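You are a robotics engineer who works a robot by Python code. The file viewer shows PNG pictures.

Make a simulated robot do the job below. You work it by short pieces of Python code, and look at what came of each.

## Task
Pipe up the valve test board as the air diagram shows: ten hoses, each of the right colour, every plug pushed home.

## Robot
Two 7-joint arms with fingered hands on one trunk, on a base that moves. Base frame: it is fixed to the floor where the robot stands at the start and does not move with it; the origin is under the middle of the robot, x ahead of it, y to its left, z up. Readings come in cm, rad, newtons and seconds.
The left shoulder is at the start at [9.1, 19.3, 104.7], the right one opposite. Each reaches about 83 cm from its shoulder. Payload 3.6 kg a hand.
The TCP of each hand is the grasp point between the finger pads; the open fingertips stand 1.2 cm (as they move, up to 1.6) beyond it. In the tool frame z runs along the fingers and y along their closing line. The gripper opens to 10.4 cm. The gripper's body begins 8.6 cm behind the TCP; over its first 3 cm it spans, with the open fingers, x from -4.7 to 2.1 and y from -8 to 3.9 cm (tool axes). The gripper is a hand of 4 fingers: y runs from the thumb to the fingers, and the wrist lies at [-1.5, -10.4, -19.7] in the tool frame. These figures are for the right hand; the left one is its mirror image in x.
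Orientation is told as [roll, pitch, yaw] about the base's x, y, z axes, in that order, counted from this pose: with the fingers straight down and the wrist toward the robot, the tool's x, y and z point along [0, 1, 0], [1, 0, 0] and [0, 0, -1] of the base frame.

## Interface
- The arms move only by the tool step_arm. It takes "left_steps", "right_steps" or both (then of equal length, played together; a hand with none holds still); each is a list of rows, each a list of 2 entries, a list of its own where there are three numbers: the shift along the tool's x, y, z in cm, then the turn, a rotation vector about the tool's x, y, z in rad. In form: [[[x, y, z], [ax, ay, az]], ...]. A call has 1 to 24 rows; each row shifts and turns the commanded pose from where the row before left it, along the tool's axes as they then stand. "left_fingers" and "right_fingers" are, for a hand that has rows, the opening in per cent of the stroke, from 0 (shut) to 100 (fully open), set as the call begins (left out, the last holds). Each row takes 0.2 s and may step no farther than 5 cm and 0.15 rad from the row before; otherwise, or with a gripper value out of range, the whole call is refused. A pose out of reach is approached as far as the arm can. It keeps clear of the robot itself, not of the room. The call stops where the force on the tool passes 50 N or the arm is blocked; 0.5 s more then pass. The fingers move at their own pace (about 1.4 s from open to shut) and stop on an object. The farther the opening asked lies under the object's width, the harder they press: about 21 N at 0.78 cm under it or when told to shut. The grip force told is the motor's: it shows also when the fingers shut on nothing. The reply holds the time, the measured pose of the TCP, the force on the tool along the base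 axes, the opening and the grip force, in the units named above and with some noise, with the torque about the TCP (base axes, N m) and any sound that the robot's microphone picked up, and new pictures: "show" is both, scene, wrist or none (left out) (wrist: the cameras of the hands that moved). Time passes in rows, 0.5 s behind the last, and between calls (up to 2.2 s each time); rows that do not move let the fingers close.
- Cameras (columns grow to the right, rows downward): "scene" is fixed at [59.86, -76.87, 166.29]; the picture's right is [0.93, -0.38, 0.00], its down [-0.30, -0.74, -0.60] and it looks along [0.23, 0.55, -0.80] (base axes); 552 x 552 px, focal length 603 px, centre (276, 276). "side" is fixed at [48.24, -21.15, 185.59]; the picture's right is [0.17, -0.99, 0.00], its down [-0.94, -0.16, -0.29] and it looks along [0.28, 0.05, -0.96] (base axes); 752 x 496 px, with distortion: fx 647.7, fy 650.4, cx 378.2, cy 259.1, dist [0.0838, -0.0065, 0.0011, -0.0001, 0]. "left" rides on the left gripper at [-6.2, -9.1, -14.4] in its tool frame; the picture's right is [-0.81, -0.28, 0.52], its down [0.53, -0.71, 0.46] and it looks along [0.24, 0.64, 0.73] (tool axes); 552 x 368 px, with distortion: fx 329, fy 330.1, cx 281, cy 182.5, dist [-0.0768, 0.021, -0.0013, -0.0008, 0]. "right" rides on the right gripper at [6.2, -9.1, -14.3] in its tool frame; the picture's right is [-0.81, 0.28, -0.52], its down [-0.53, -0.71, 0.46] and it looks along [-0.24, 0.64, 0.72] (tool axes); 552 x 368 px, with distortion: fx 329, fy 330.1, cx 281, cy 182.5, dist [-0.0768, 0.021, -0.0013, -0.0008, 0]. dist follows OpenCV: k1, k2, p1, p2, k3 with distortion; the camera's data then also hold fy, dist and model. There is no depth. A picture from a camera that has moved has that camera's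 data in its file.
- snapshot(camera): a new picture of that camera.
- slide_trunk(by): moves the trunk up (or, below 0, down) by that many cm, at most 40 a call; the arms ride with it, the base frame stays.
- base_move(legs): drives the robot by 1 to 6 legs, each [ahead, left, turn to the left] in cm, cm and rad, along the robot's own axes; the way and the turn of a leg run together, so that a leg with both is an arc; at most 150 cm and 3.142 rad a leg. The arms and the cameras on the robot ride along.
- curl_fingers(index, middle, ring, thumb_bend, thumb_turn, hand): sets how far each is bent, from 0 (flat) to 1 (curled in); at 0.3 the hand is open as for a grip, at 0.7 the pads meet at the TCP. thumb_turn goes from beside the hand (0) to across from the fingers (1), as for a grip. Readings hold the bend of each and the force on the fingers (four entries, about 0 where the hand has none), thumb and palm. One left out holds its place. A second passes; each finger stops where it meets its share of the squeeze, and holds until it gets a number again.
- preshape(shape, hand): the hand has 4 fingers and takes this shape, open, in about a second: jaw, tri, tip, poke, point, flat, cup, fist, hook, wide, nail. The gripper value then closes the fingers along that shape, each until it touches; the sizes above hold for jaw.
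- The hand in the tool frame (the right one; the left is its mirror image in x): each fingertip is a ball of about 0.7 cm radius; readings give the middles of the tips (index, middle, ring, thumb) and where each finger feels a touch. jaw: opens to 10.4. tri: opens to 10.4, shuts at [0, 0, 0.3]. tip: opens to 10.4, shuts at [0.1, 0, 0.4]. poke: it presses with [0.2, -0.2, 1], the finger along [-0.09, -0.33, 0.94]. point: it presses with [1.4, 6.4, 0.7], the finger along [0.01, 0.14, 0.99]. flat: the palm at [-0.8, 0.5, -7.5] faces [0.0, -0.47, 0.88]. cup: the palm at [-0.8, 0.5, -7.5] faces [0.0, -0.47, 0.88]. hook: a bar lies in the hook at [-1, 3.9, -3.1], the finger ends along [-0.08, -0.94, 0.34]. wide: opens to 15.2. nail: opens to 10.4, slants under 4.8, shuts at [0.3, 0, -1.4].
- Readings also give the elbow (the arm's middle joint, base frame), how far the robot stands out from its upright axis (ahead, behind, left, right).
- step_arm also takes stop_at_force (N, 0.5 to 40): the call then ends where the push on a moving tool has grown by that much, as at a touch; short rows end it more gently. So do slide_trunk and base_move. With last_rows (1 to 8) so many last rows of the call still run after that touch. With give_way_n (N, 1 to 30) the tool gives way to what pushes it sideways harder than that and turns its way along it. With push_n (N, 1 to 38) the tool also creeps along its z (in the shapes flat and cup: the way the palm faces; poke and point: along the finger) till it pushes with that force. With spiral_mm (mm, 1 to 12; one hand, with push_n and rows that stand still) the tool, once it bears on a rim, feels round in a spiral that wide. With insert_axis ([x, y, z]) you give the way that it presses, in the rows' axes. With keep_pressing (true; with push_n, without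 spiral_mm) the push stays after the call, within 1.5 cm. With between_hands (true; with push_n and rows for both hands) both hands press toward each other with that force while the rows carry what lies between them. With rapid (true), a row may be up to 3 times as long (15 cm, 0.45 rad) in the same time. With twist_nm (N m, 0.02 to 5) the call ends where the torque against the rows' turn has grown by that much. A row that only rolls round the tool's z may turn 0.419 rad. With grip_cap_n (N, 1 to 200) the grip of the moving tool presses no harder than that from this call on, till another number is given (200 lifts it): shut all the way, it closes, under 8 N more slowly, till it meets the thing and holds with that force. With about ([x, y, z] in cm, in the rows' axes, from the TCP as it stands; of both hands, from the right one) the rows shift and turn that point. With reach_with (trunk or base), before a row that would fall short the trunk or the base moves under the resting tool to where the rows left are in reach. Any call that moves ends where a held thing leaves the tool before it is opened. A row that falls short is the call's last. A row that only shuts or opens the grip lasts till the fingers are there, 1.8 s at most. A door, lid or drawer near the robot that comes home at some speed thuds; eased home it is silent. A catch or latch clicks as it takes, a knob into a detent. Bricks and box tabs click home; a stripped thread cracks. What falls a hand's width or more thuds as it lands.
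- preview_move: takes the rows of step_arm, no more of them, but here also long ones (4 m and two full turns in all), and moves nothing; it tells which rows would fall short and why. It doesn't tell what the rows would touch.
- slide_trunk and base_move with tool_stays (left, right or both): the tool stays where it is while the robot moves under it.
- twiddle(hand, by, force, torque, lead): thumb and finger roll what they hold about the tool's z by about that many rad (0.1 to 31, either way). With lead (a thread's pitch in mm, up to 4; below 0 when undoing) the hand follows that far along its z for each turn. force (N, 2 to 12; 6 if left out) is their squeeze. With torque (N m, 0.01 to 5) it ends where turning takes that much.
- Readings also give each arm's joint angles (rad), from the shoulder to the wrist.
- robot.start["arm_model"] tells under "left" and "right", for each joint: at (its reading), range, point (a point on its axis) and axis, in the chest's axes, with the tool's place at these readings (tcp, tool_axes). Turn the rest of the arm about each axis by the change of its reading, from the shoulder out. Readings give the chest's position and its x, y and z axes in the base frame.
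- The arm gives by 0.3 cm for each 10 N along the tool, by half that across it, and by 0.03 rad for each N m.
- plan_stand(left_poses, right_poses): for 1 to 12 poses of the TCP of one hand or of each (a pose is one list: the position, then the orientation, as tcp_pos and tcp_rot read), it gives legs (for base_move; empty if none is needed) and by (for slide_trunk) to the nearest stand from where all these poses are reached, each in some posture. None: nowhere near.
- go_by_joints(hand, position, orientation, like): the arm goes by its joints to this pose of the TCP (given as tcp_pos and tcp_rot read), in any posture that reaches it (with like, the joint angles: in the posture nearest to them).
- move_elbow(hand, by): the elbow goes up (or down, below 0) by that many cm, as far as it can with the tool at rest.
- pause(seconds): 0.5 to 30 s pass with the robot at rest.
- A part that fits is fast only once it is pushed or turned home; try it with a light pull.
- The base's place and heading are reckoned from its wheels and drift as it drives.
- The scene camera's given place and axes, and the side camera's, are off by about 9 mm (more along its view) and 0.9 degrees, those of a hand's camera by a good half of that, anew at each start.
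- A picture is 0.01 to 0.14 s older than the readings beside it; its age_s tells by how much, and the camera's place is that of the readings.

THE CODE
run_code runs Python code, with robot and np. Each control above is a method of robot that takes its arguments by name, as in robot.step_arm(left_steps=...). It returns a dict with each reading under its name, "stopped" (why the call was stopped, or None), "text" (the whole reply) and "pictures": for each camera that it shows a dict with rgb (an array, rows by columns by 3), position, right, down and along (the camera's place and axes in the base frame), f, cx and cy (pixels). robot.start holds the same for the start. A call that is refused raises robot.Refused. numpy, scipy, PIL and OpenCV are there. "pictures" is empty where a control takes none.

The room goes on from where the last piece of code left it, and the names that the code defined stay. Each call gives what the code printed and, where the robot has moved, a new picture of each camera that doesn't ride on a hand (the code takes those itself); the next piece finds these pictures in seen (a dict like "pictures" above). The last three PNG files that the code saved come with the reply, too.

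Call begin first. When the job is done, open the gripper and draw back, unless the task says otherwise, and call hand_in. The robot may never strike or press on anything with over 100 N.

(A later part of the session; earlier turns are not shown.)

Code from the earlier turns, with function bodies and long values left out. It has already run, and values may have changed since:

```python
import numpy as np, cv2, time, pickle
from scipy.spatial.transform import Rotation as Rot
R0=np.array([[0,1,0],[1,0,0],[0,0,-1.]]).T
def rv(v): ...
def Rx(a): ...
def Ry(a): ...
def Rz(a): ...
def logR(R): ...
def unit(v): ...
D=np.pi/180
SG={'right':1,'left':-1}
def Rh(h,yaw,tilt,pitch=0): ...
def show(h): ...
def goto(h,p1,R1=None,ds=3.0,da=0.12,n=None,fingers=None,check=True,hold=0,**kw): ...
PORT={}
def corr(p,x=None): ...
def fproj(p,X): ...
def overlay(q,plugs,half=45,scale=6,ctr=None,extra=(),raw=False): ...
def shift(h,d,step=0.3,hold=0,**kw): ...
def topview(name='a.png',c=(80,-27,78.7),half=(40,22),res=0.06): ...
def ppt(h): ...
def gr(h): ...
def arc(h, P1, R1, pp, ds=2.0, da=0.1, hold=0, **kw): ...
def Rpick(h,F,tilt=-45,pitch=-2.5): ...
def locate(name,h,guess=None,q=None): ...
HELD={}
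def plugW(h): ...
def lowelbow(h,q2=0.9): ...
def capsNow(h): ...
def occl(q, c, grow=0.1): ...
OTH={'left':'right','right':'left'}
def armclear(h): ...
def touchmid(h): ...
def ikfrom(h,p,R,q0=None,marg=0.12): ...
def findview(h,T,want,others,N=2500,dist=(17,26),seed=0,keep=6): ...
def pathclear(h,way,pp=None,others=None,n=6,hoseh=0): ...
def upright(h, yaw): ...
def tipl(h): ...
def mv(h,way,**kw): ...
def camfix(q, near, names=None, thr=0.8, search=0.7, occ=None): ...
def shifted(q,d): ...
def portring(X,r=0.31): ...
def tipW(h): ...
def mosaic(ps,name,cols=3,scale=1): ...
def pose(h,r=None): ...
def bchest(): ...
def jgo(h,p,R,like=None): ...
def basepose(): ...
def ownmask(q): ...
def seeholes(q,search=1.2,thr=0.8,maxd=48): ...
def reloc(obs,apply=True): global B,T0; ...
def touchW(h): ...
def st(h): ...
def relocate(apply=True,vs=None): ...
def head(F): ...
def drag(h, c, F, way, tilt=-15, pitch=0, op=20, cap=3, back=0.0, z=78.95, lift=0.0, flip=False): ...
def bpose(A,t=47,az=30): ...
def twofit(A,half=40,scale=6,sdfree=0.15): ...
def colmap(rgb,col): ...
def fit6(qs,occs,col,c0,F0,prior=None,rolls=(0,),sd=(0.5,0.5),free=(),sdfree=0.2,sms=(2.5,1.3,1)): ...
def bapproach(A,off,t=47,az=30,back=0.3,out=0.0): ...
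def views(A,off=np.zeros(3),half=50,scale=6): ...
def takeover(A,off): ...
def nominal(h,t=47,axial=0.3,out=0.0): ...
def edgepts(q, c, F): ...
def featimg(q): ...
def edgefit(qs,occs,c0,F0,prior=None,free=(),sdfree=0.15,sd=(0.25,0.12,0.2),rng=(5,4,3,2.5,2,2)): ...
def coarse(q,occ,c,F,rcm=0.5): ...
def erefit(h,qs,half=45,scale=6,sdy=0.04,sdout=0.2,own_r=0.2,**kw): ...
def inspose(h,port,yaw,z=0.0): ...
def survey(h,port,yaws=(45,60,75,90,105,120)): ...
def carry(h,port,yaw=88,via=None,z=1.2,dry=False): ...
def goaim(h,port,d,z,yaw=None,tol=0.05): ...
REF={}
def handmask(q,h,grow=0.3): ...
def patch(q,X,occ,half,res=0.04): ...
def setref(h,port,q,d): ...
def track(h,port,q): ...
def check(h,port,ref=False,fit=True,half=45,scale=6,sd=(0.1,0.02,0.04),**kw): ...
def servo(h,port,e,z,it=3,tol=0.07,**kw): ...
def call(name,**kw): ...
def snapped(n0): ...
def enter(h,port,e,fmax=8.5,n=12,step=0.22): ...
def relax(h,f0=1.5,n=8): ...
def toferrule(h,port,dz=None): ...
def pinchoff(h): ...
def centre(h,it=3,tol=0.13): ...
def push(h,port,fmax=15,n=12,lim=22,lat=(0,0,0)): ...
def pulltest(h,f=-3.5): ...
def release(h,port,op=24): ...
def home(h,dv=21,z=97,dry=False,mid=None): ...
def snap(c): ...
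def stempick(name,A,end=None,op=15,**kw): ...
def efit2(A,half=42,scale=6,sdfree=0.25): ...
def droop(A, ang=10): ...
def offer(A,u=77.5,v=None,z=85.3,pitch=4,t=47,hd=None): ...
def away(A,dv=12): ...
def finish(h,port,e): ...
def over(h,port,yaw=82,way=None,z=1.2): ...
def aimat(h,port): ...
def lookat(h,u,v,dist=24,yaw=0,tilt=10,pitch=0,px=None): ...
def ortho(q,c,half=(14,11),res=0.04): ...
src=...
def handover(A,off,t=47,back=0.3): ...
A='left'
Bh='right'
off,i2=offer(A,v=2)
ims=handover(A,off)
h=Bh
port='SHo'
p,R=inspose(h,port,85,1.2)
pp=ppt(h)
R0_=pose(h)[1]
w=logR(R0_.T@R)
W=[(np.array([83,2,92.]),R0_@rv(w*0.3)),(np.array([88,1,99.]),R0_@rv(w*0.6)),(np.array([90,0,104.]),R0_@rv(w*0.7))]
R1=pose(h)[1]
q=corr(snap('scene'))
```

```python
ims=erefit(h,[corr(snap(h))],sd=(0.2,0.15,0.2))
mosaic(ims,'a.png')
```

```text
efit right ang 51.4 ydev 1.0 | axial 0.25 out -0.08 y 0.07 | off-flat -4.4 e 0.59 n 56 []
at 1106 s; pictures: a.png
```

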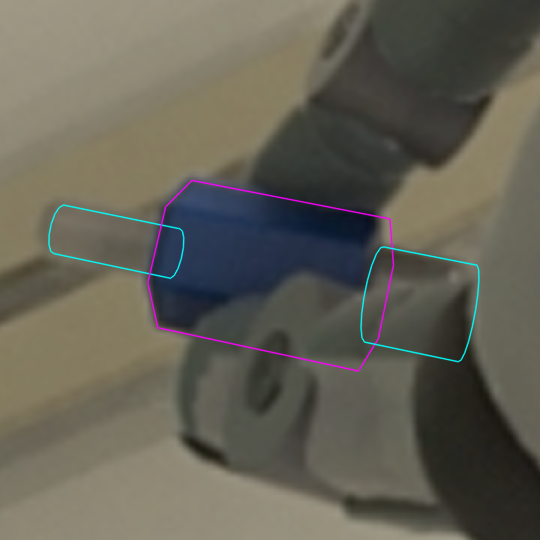

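```python
src='''
def edgescore(q,I,occ,c,F):
    X,T,K=edgepts(q,c,F); uv=fproj(q,X); t=fproj(q,X+T*0.05)-uv; t/=np.linalg.norm(t,axis=1)[:,None]+1e-9; nr=np.c_[-t[:,1],t[:,0]]
    H,W=occ.shape; iu=np.clip(uv.round().astype(int),0,[W-1,H-1]); ok=occ[iu[:,1],iu[:,0]]==0
    sm=lambda G:cv2.remap(I,G[None,:,0].astype(np.float32),G[None,:,1].astype(np.float32),cv2.INTER_LINEAR)[0]
    w=np.array([1.2,0.6,1,0.5,2])[K]*ok
    return float(np.minimum(np.linalg.norm(sm(uv+1.1*nr)-sm(uv-1.1*nr),axis=1),0.6)@w/max(w.sum(),1))
def pivotfit(h,q=None,rng=24):
    q=q or corr(snap(h)); H=HELD[h]; cl0,Fl0=H.get('ref',(H['cl'],H['Fl'])); tp,tR=pose(h); P=touchmid(h); I=featimg(q); occ=occl(q,plugW(h)[0],0.08); best=[]
    for th in np.arange(-rng,rng+1,2.0):
        Rr=Ry(SG[h]*th*D); Fl=Rr@Fl0; a=Fl[:,2]; s=unit(np.cross(a,tR.T@(plugW(h)[0]-q['position'])))
        for da in(-0.2,-0.1,0,0.1,0.2):
            for ds in(-0.15,-0.075,0,0.075,0.15):
                cl=P+Rr@(cl0-P)+da*a+ds*s; best.append((edgescore(q,I,occ,tp+tR@cl,tR@Fl)*(1-0.5*(da*da+ds*ds)),th,da,ds,cl,Fl))
    best.sort(key=lambda x:-x[0]); b=best[0]; H['cl'],H['Fl']=b[4],b[5]; print('   pivot',[(round(x[0],3),x[1],x[2],x[3]) for x in best[:3]])
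    return erefit(h,[q],sd=(0.08,0.025,0.08),sdout=0.15,own_r=0.08)
'''
open('lib43.py','w').write(src); exec(src)
cl,Fl=nominal(h,47.1,0.18,-0.1); Fl=Rx(2.1*D)@Fl if (Rx(2.1*D)@Fl)[1,2]<0 else Rx(-2.1*D)@Fl; HELD[h]['ref']=(cl,Fl); print(Fl[:,2])
mv(h,[(np.array([96,1,111]),R1)],ds=0.8); 
R2=upright(h,85)
mv(h,[(np.array([92,-1,100]),R1@rv(logR(R1.T@R2)*0.5)),(np.array([93,-3,90]),R2)],ds=1.2,hold=2); gr(h); show(h)
ims=pivotfit(h)
q=corr(snap('scene')); mosaic(ims+[ortho(q,(84,-18),(18,14),0.05)],'a.png')
```

```text
[ 0.733 -0.025  0.68 ]
  right w 0.40 gf 8.9 ff 9.6 9.6 tips [0.13 0.94 0.49] [ 0.16 -1.38  0.33] touch [[0.29, 0.42, 0.49], [0.17, -0.86, 0.39]] F [-0.2  0.2 -0.3]
right pos [93.   -2.89 90.34] tilt,pitch,yaw [-51.7   0.9  85. ] F [-0.2  0.2 -0.3] w 0.4 gf 8.9 q [ 1.81  0.19 -1.5   1.47  0.51 -0.76 -0.19]
   pivot [(0.401, np.float64(10.0), 0.1, 0), (0.399, np.float64(12.0), 0.1, 0), (0.395, np.float64(8.0), 0.1, 0)]
   efit right ang 56.8 ydev -2.1 | axial 0.25 out -0.07 y -0.00 | off-flat -8.4 e 0.31 n 49 []
at 1112 s; pictures: scene, side, a.png
```

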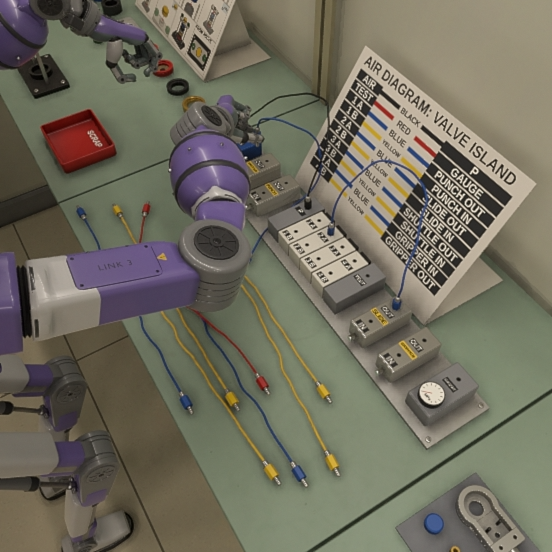

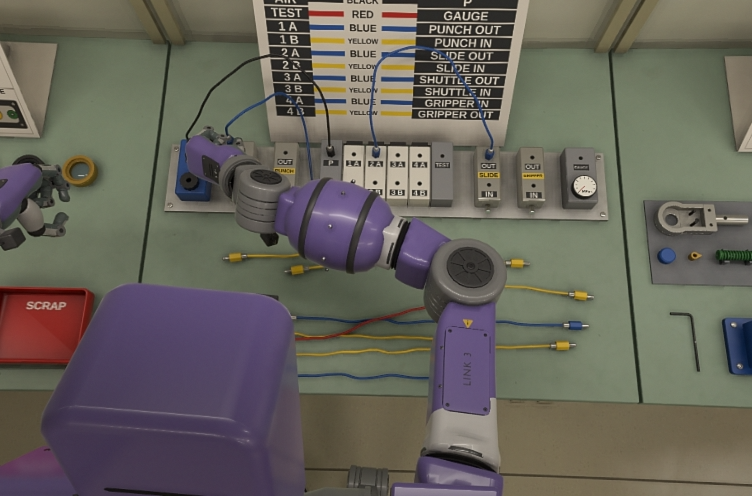

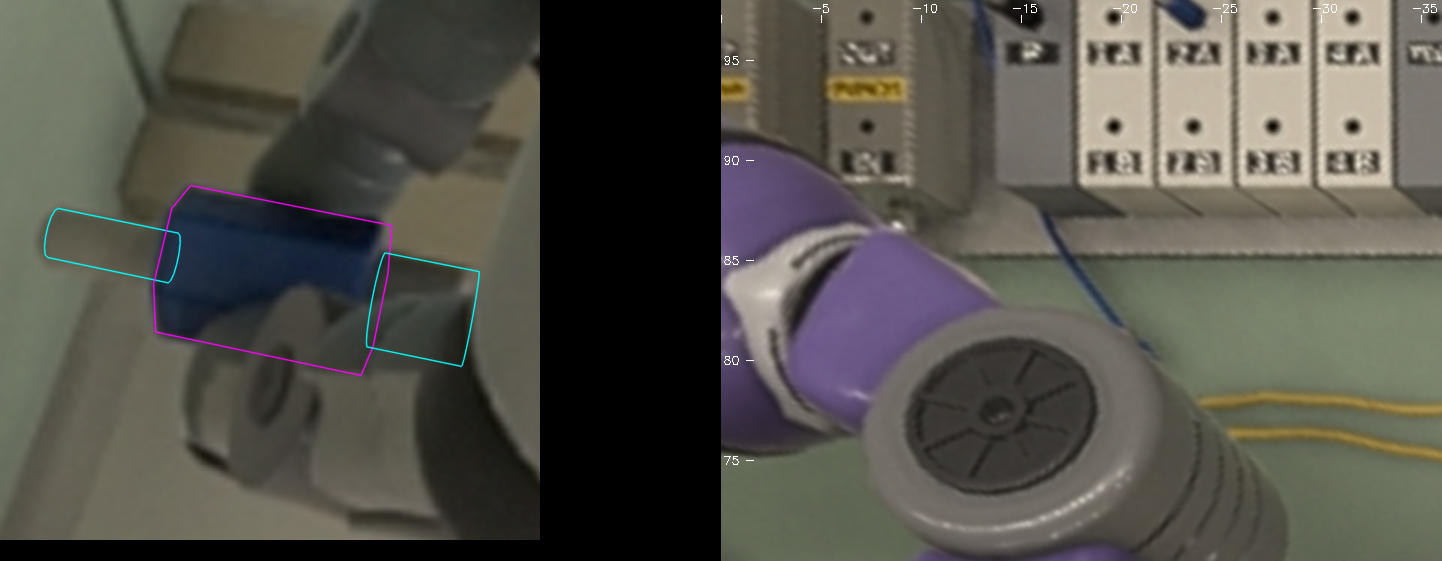

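```python
survey(h,port,(85,))
over(h,port,85,[])
e,d,ims=aimat(h,port)
mosaic(ims,'a.png',3)
```

```text
85 (0.98, 't0', 1) (1.66, 't1', 1) (1.66, 't1', 1) [ 1.66  0.18 -1.49  1.36  0.24 -0.6  -0.11] [ 1.69  0.18 -1.53  1.36  0.23 -0.59 -0.07]
   path [2.98, ('t0', 1), 16.2]
  right w 0.40 gf 8.9 ff 10.0 10.0 tips [0.13 0.94 0.49] [ 0.16 -1.38  0.33] touch [[0.19, 0.36, 0.49], [0.27, -0.97, 0.28]] F [-0.3  0.4 -0.1]
right pos [94.9  -3.   86.64] tilt,pitch,yaw [-56.8  -1.8  85. ] F [-0.3  0.4 -0.1] w 0.4 gf 8.9 q [ 1.69  0.18 -1.5   1.38  0.27 -0.62 -0.12]
   efit right ang 57.1 ydev -3.0 | axial 0.27 out -0.03 y -0.01 | off-flat -6.9 e 0.45 n 54 []
   cam shift [-0.03  0.04 -0.06] ['SHo', 'SHi'] tip-port [ 0.   -0.04  1.23] axis [-0.006 -0.02  -1.   ]
   efit right ang 58.7 ydev -1.0 | axial 0.30 out -0.00 y 0.11 | off-flat -6.0 e 0.44 n 57 []
   cam shift [-0.01  0.01 -0.01] 0.93 tip-port [0.02 0.04 0.26] axis [-0.031  0.017 -0.999]
at 1116 s; pictures: scene, side, a.png
```

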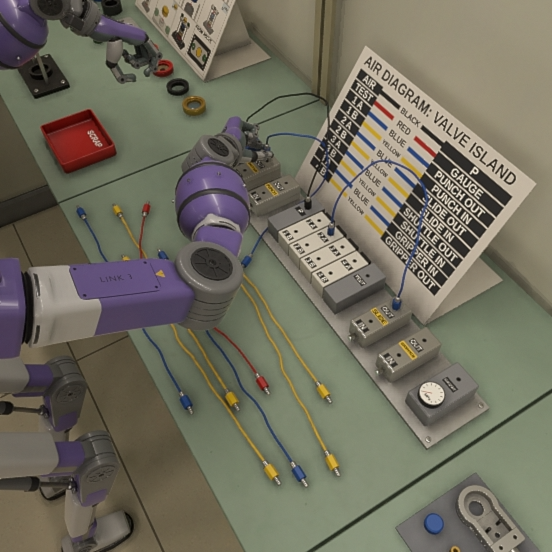

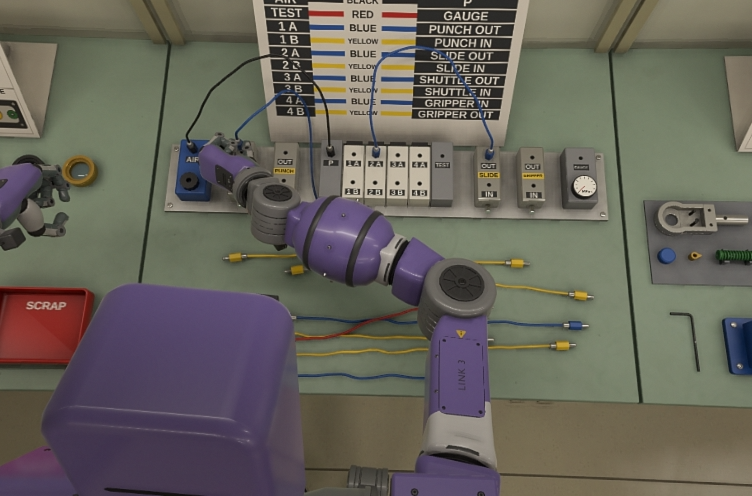

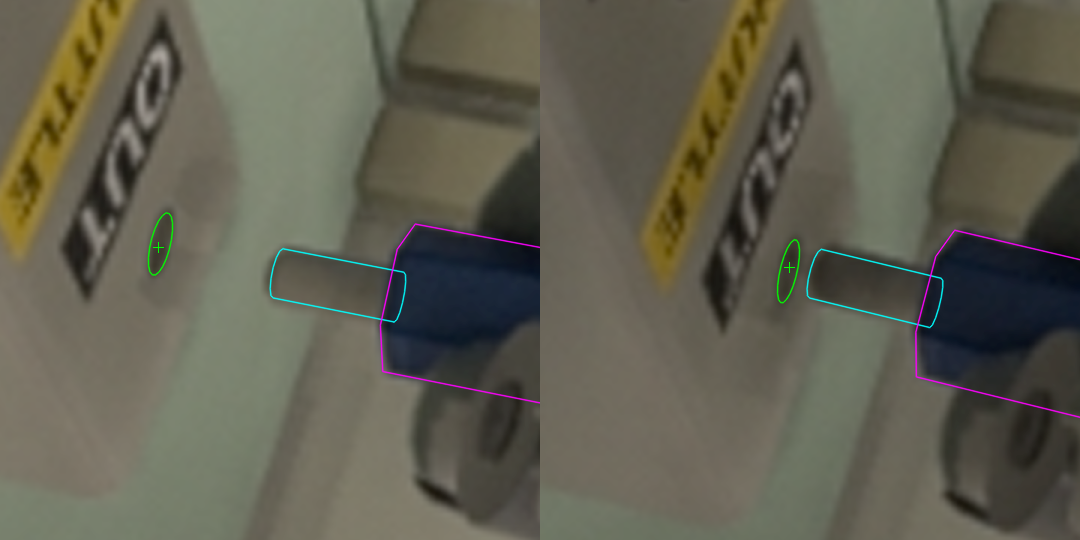

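```python
gr(h)
ok,ims=finish(h,port,e); print(ok)
if ok: ims.append(release(h,port))
mosaic(ims,'a.png',3)
```

```text
right w 0.41 gf 8.8 ff 9.5 9.4 tips [0.1  0.82 0.44] [ 0.11 -1.56  0.32] touch [[0.14, 0.4, 0.41], [0.1, -0.84, 0.33]] F [-0.  -0.3 -0.3]
   tip [-0.08  0.01  0.06] F [ 0.2 -0.  -0.1] w 0.41 0.93
   tip [-0.01  0.08 -0.06] F [-0.3 -0.1  2.1] w 0.41 0.89
   tip [-0.11  0.12 -0.13] F [-0.6  0.4  5.4] w 0.41 0.92
   NOT IN [-0.111  0.119 -0.133]
False
at 1119 s; pictures: scene, side, a.png
```

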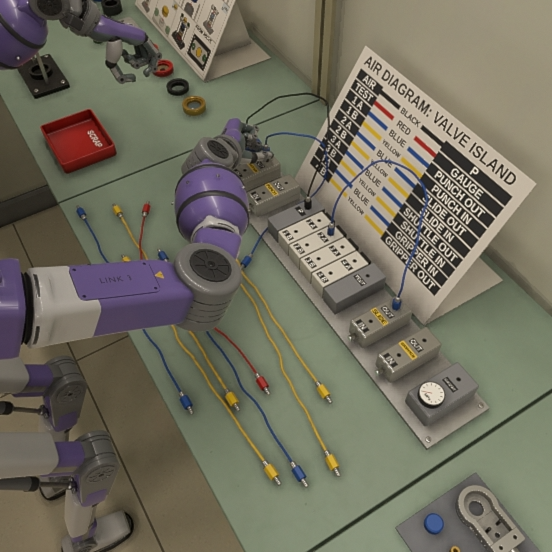

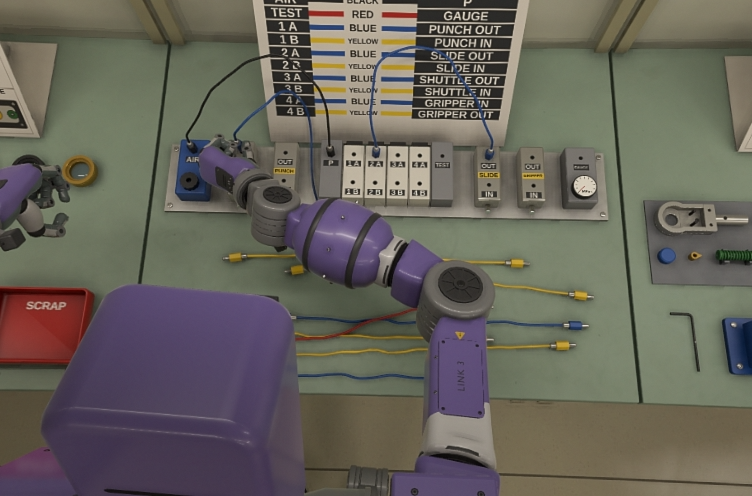

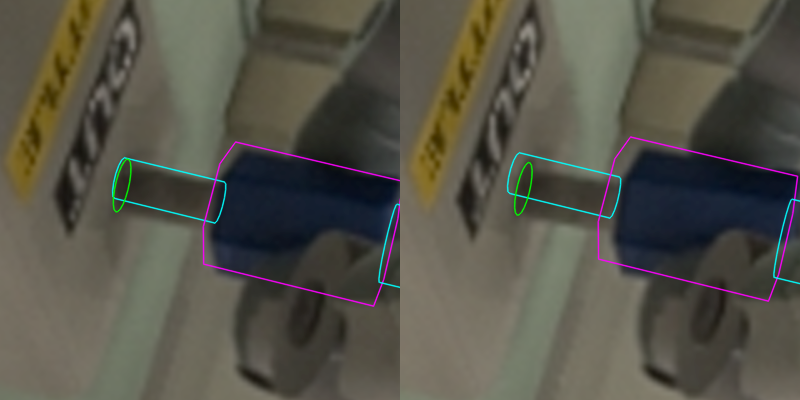

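```python
shift(h,[0,0,0.9],0.15,hold=2); gr(h)
T=PORT[port]+[0,0,1.9]
res=findview(A,T,(0.45,-0.8,-0.35),[capsNow(h)],N=3000)
for r_ in res: print(round(r_[0]),r_[1].round(1),r_[3].round(2),round(r_[4],1),(Rot.from_matrix(r_[2]@R0.T).as_euler('xyz')/D).round(0),pathclear(A,[(r_[1],r_[2])],hoseh=12))
```

```text
right w 0.43 gf 8.6 ff 9.9 9.9 tips [0.09 0.95 0.48] [-0.03 -1.31  0.26] touch [[0.16, 0.45, 0.5], [0.02, -0.83, 0.32]] F [ 0.  -0.2 -0.3]
45 [93.   8.6 85.8] [ 0.65 -0.67 -0.36] 25.9 [-26. -32. -17.] [2.51, ('t1', 4), 7.26]
50 [95.3 10.5 88.4] [ 0.68 -0.54 -0.5 ] 23.1 [  4. -28. -21.] [2.97, ('i2', 14), 8.48]
at 1121 s; pictures: scene, side
```

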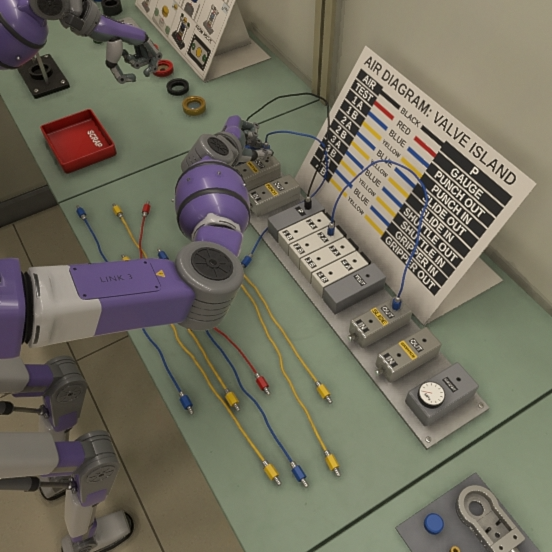

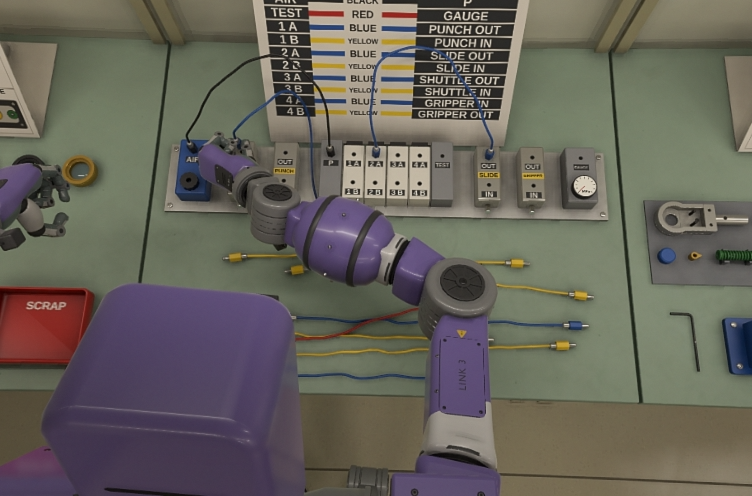

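```python
_,p,R,dd,L=res[0]; p=p-dd*3
goto(A,p+[-3,2,4],R); goto(A,p,R,hold=2,stop_at_force=5); show(A)
qs=[corr(snap(x)) for x in(h,A)]
d2,used=camfix(qs[1],PORT[port],occ=handmask(qs[1],h,0.1)); print(d2,used)
ims=pivotfit(h,qs[0])
c,F=plugW(h); ims.append(overlay(shifted(qs[1],d2),[(c,F)],36,8,extra=[portring(PORT[port])])); ims.append(overlay(qs[1],[(c,F)],36,8,raw=True))
mosaic(ims,'a.png',3)
```

```text
left pos [90.86 10.54 86.79] tilt,pitch,yaw [-26.7 -32.  -17.3] F [ 0.3 -0.1  0.1] w 1.71 gf 0.1 q [ 0.89  0.56  0.08  1.42  1.51 -0.98 -0.6 ]
[-0.    -0.006  0.042] ['SHo', 'SHi', 'PUo', 'PUi']
   pivot [(0.469, np.float64(8.0), 0, 0.075), (0.465, np.float64(10.0), 0, 0.075), (0.465, np.float64(6.0), 0, 0)]
   efit right ang 54.0 ydev -2.6 | axial 0.17 out -0.01 y 0.00 | off-flat -2.4 e 0.44 n 49 []
at 1126 s; pictures: scene, side, a.png
```

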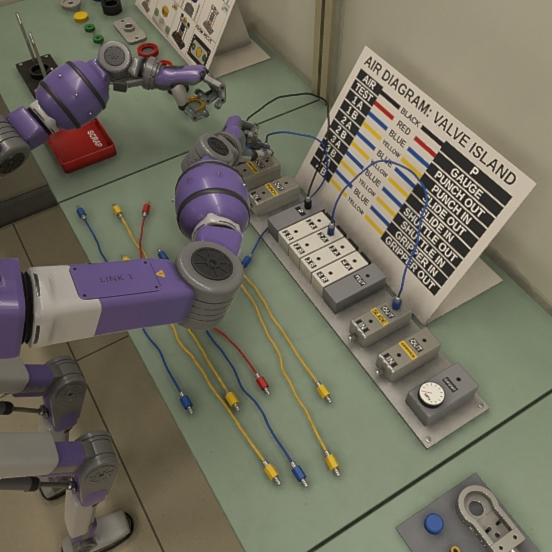

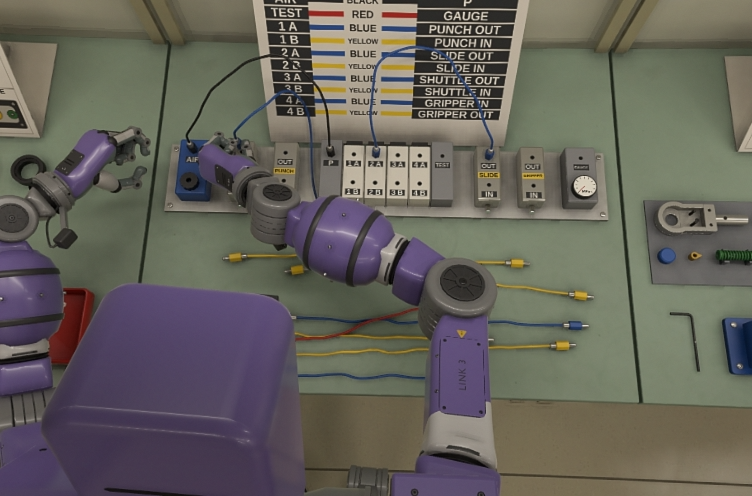

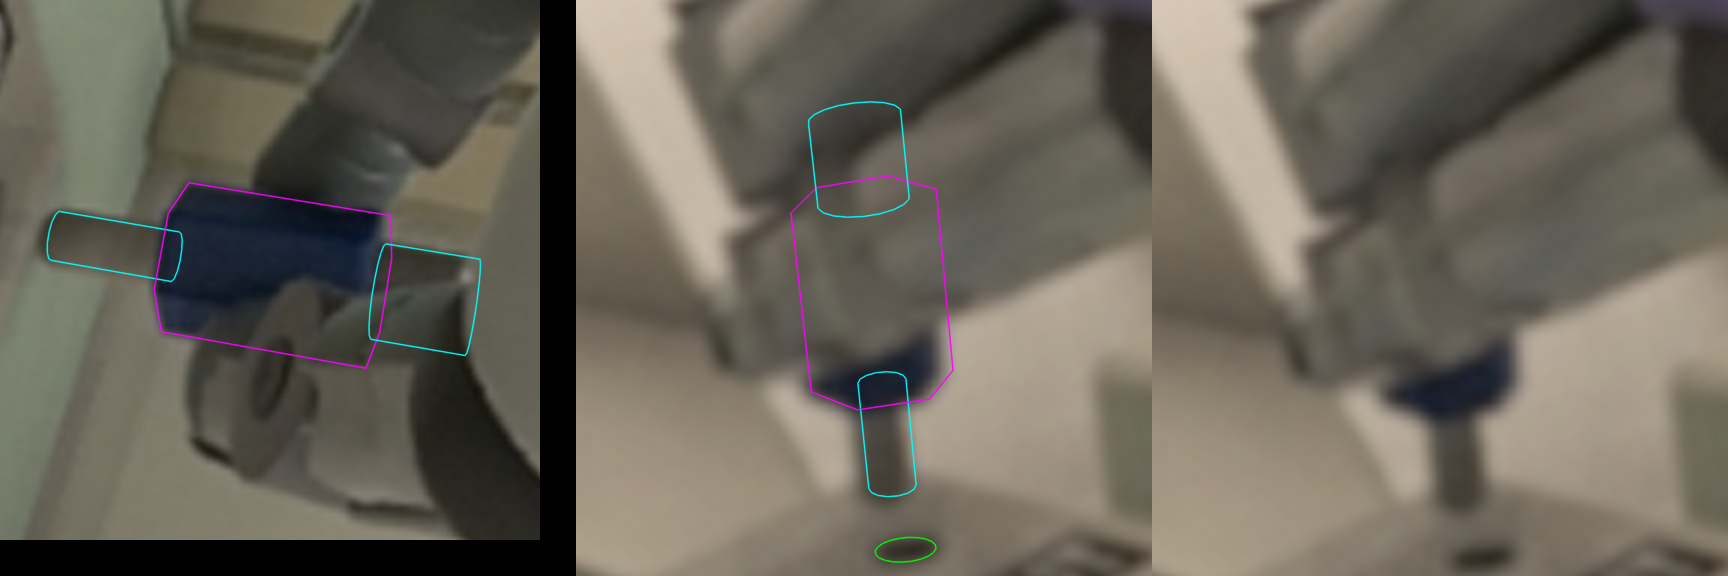

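```python
src='''
def check2(h,port,ref=False):
    A=OTH[h]; X=PORT[port]; qs=[corr(snap(x)) for x in(h,A)]; ds=[]; info=[]
    for i,q in enumerate(qs):
        key=port if i==0 else port+'#'
        if ref:
            d,used=camfix(q,X,occ=handmask(q,h,0.3 if i==0 else 0.1)); REF[key]=patch(shifted(q,d),X,handmask(shifted(q,d),h),(1.75,1.0)); info.append(used)
        else:
            keep=REF[port]; REF[port]=REF[key]; d,s=track(h,port,q); REF[port]=keep; info.append(round(s,2))
            if d is None or s<0.6: d=np.zeros(3)
        ds.append(d)
    erefit(h,qs,sd=(0.1,0.04,0.04),sdout=0.08,own_r=0.12); tip=tipW(h); M=np.zeros((3,3)); b=np.zeros(3)
    for q,qf,d in zip(qs,edgefit.cams,ds):
        u=unit(tip-qf['position']); o=q['position']+d; N=np.eye(3)-np.outer(u,u); M+=N; b+=N@o
    t3=np.linalg.solve(M,b); c,F=plugW(h); print('   two-view',info,'tip-port',(t3-X).round(2),'own',(tip+ds[0]-X).round(2),'axis',F[:,2].round(3))
    ims=[overlay(shifted(q,d),[(c+t3-tip,F)],hf,sc,ctr=t3+[0,0,0.5],extra=[portring(X),np.array([[t3[0],t3[1],X[2]]])]) for q,d,hf,sc in zip(qs,ds,(45,30),(6,9))]
    return t3-X,t3-tip,ims
def aimat2(h,port):
    e,d,ims=check2(h,port,ref=True); a=plugW(h)[1][:,2]
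    if np.linalg.norm(a[:2])>0.045:
        R=pose(h)[1]; Rn=rv(np.cross(a,[0,0,-1.]))@R; arc(h,tipW(h),Rn,tipl(h),hold=2); e,d,ims=check2(h,port)
    for i in range(3):
        shift(h,np.array([0,0,0.3])-e,0.25,hold=2,stop_at_force=2.5); e,d,i2=check2(h,port); ims=ims[:2]+i2
        if np.linalg.norm(e[:2])<0.1 and abs(e[2]-0.3)<0.15: break
    return e,d,ims
'''
open('lib44.py','w').write(src); exec(src)
shift(h,[0,0,0.5],0.25,hold=2)
e,d,ims=aimat2(h,port)
mosaic(ims,'a.png',2)
```

```text
efit right ang 55.7 ydev -1.0 | axial 0.23 out 0.01 y 0.03 | off-flat -2.7 e 0.36 n 80 [array([0.1 , 0.09, 0.02])]
   two-view [['SHo', 'SHi'], ['SHo', 'SHi', 'PUo', 'PUi']] tip-port [0.13 0.11 1.09] own [0.05 0.1  1.06] axis [ 0.02  0.01 -1.  ]
   efit right ang 55.9 ydev -1.8 | axial 0.24 out 0.02 y 0.04 | off-flat -3.8 e 0.43 n 83 [array([0.11, 0.07, 0.09])]
   two-view [0.94, 0.9] tip-port [ 0.09 -0.05  0.37] own [ 0.05 -0.04  0.3 ] axis [ 0.015 -0.003 -1.   ]
   efit right ang 55.8 ydev -2.8 | axial 0.22 out 0.04 y 0.04 | off-flat -3.4 e 0.38 n 81 [array([0.13, 0.1 , 0.05])]
   two-view [0.92, 0.9] tip-port [-0.   -0.02  0.28] own [-0.09 -0.03  0.24] axis [ 0.015 -0.02  -1.   ]
at 1130 s; pictures: scene, side, a.png
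```

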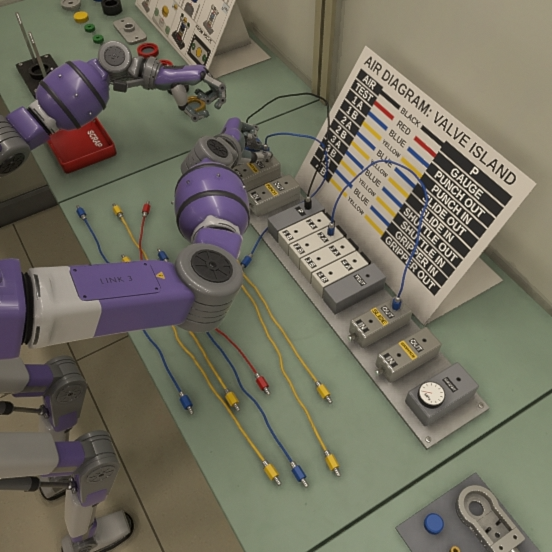

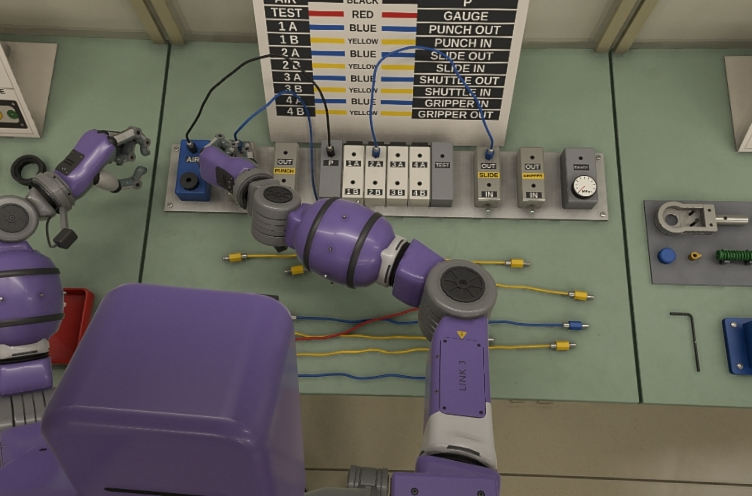

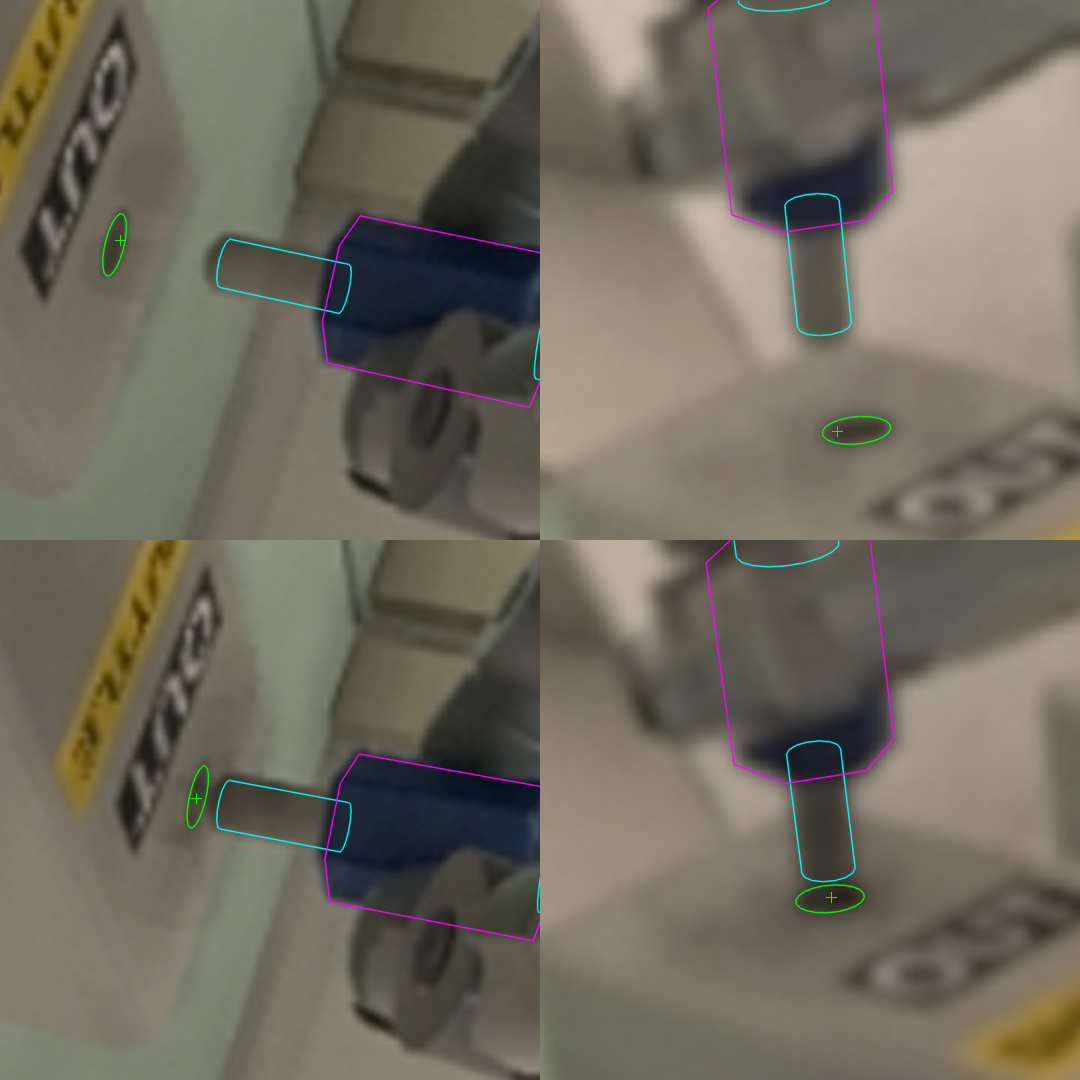

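```python
ok,ims=finish(h,port,e); print(ok)
ims.append(overlay(corr(snap(A)),[],30,8,ctr=PORT[port]+[0,0,1],raw=True))
if ok: ims.append(release(h,port))
mosaic(ims,'a.png',4)
```

```text
tip [-0.04 -0.02  0.  ] F [ 0.1 -0.1 -0.4] w 0.5 0.94
   tip [-0.04  0.04 -0.16] F [0.1 0.5 0.4] w 0.51 0.90
   tip [-0.08  0.04 -0.32] F [0.4 1.3 2.4] w 0.49 0.89
   tip [-0.13  0.02 -0.36] F [-0.3  0.4  3.8] w 0.46 0.90
   tip [-0.11  0.04 -0.61] F [0.  0.5 4.2] w 0.46 0.87
   tip [-0.16  0.04 -0.66] F [-0.1  0.1  6.2] w 0.52 0.85
   tip [-0.05  0.07 -0.81] F [ 0.4 -0.7  8.2] w 0.53 0.87
   tip [-0.02  0.09 -0.92] F [ 0.7 -0.9 10.4] w 0.53 0.82
   pp [94.89 -2.99 85.53] F [-0.  -0.4  0.6] w 0.65 ff 3.5 3.5 touch [94.92 -2.42 85.14] [94.83 -3.52 85.2 ]
   pinch off [-0.02  0.    0.  ] span 1.10
   pp [94.97 -3.11 85.5 ] F [-0.2  0.6  3.8] w 0.63 ff 8.8 8.4 touch [95.01 -2.51 85.27] [94.93 -3.58 85.32]
   pp [94.98 -3.14 85.42] F [-0.2 -0.2  8.4] w 0.64 ff 10.3 9.2 touch [95.06 -2.51 85.13] [94.94 -3.63 85.32]
   pp [94.97 -3.17 85.34] F [-0.   0.3 11.5] w 0.64 ff 11.5 10.0 touch [95.04 -2.56 84.96] [94.99 -3.61 85.2 ]
   pp [94.92 -3.15 85.19] F [-0.1 -0.2 13.8] w 0.66 ff 11.9 11.0 touch [94.96 -2.49 84.9 ] [94.88 -3.66 85.01]
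  [ heard: snap ]
   pp [94.85 -3.18 84.9 ] F [-0.3 -1.  13.8] w 0.71 ff 10.8 11.9 touch [94.96 -2.58 84.59] [94.81 -3.68 84.71]
True
   pull [-0.8  0.1 -6.2] rise 0.99
right pos [88.29 -2.8  93.06] tilt,pitch,yaw [-57.1  -1.6  85. ] F [ 0.7 -0.3 -0.2] w 2.66 gf 0.1 q [ 1.73  0.26 -1.44  1.75  0.28 -0.93 -0.09]
at 1173 s; pictures: scene, side, a.png
```

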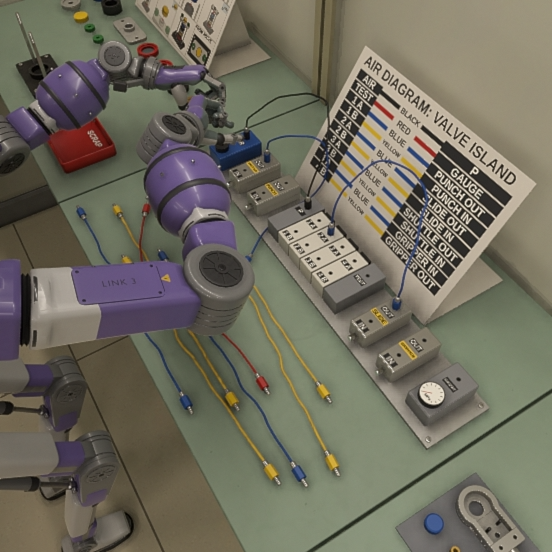

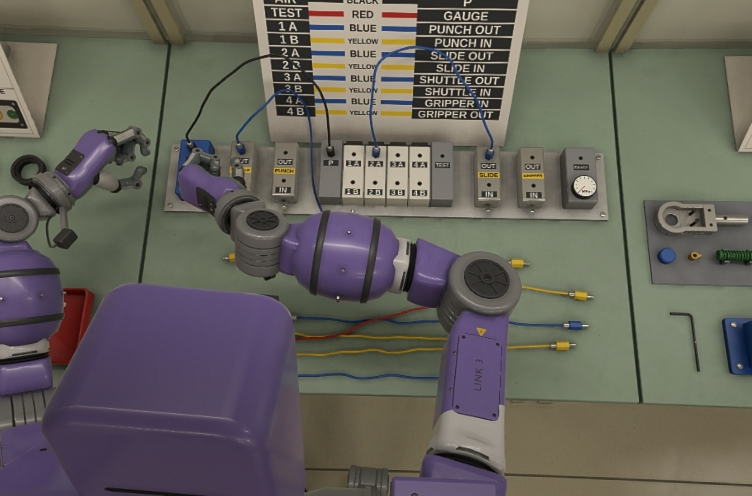

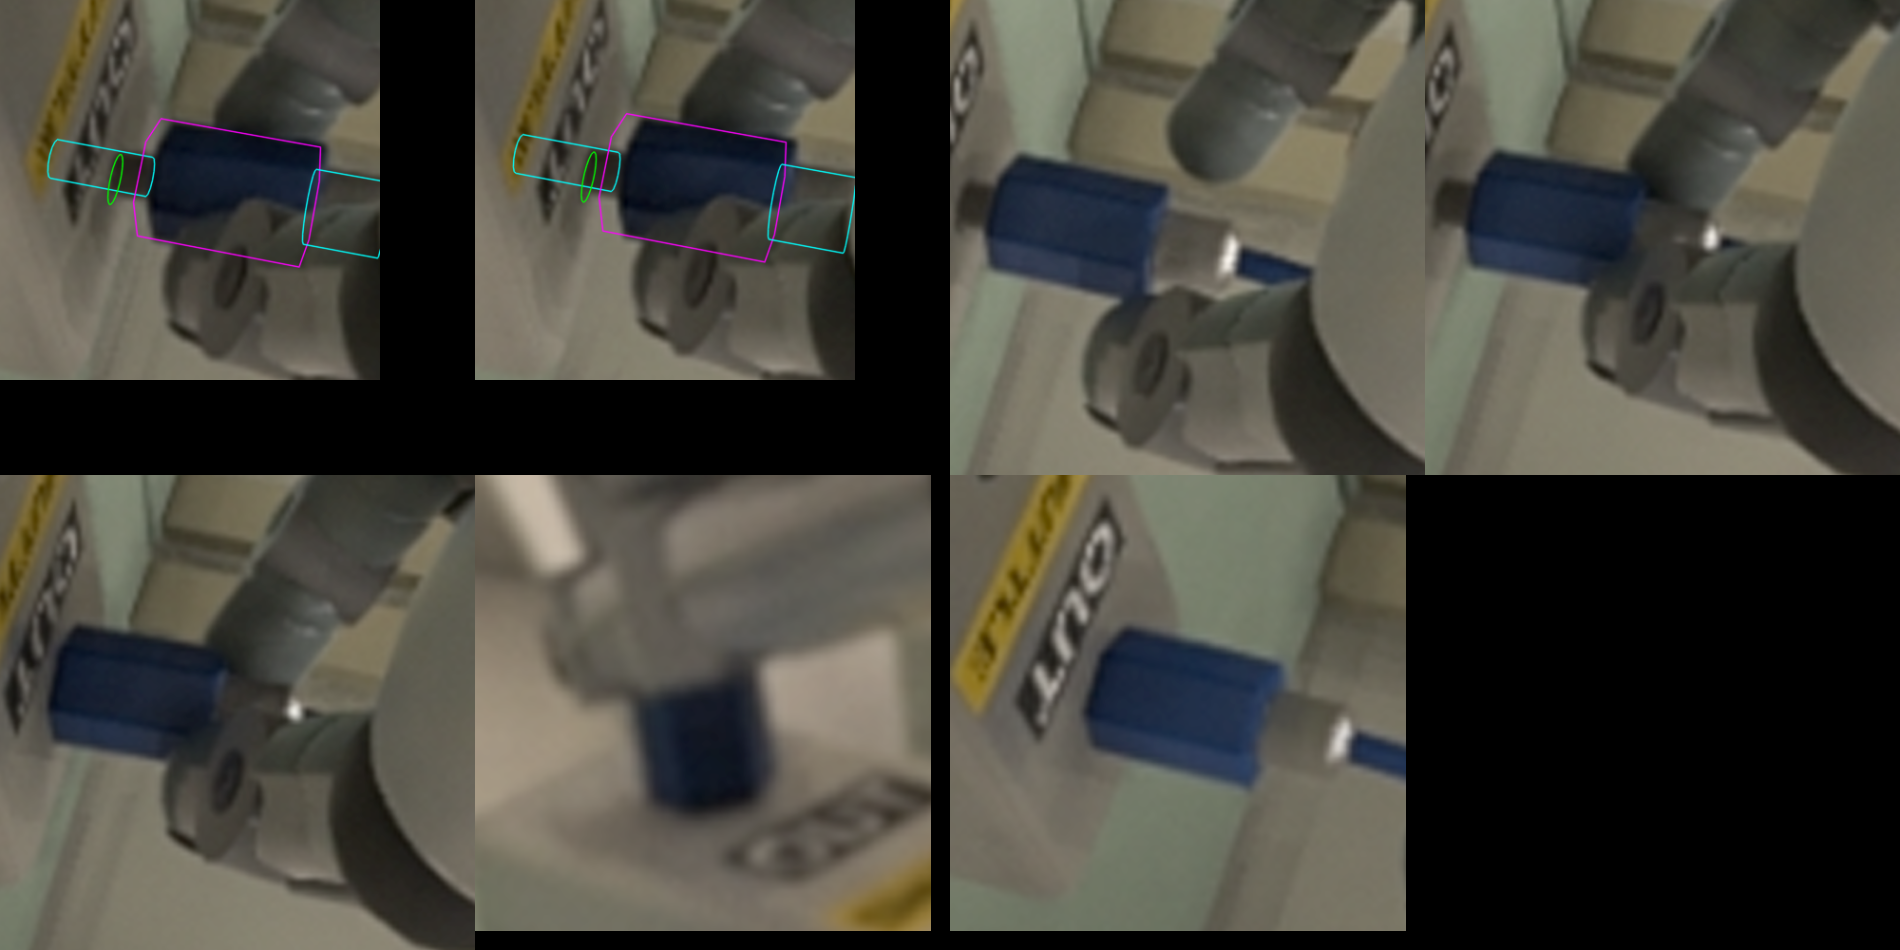

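```python
p,R=pose(A); goto(A,p+[-6,3,6],R); goto(A,[80,10,96],Rh(A,0,15,0)); lowelbow(A)
home('right',dv=28,z=95,mid=(82,-22,99))
q=topview('b.png',c=(82,-20,78.7),half=(32,20),res=0.04)
```

```text
right pos [ 80.01 -43.52  95.37] tilt,pitch,yaw [15.2 -0.2  0.1] F [-0.1 -0.3  0.1] w 2.66 gf 0.0 q [ 1.    0.97 -0.13  2.04  1.09 -1.46  0.59]
at 1181 s; pictures: scene, side, b.png
```

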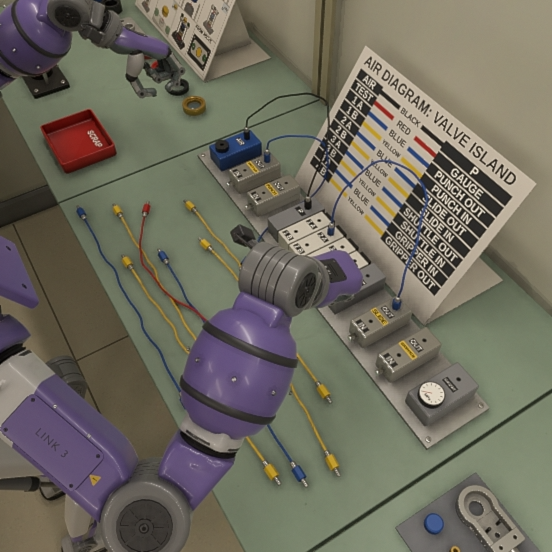

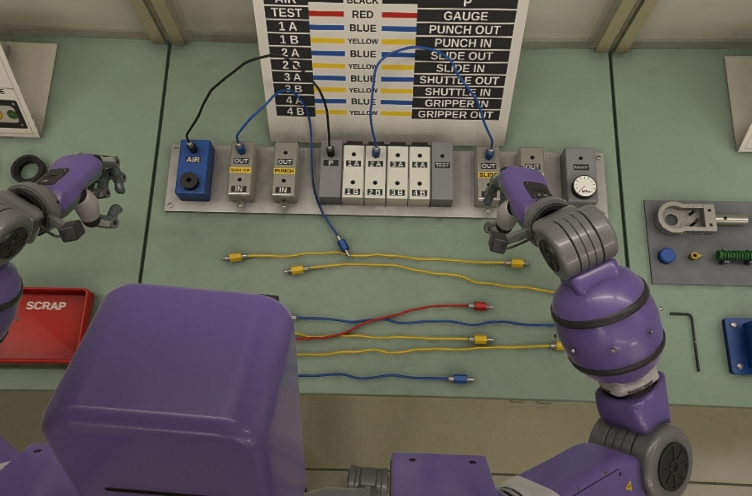

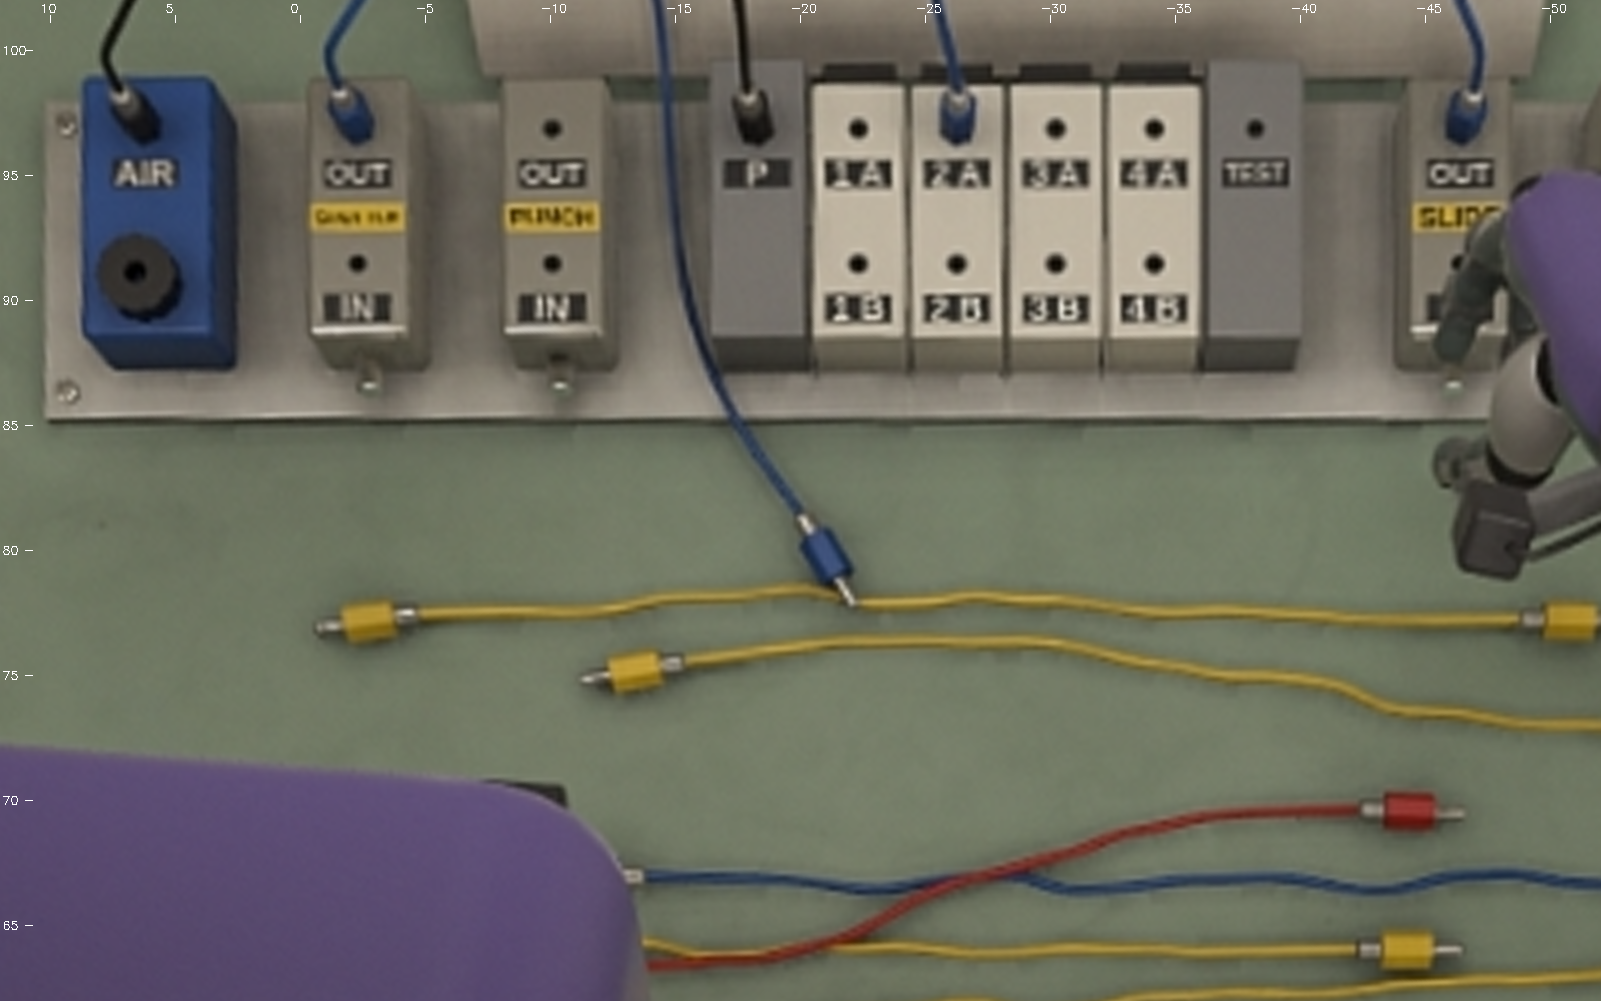

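```python
q=corr(snap('side')); c,F=locate('b2','right',(79.9,-21.1,-153),q=q)
goto('right',[80,-52,96],Rh('right',0,15,0))
Rt=Rpick('left',F@Rx(np.pi),5,0); print((Rot.from_matrix(Rt@R0.T).as_euler('xyz')/D).round(0),ikfrom('left',c+[0,0,0.5],Rt))
F2=Rz((-105+153)*D)@F; Rt2=Rpick('left',F2@Rx(np.pi),5,0); print(ikfrom('left',np.array([72.5,-27,79]),Rt2),ikfrom('right',np.array([72,-29,77.3]),Rpick('right',F2,0,0)),ikfrom('right',np.array([72,-29,83]),Rpick('right',F2,0,0)))
```

```text
b2 right [ 79.76 -21.04  78.64] heading -148.2 e 0.13
[ -5.   0. -58.] [ 1.247  0.305 -0.881  1.639  0.886 -1.231 -0.071]
[ 1.121  0.106 -1.134  1.901  0.081 -1.634  1.066] [ 0.787  0.605 -0.744  2.264  0.075 -1.654  1.046] [ 0.966  0.649 -0.781  2.368  0.231 -1.824  1.113]
at 1182 s; pictures: scene, side
```

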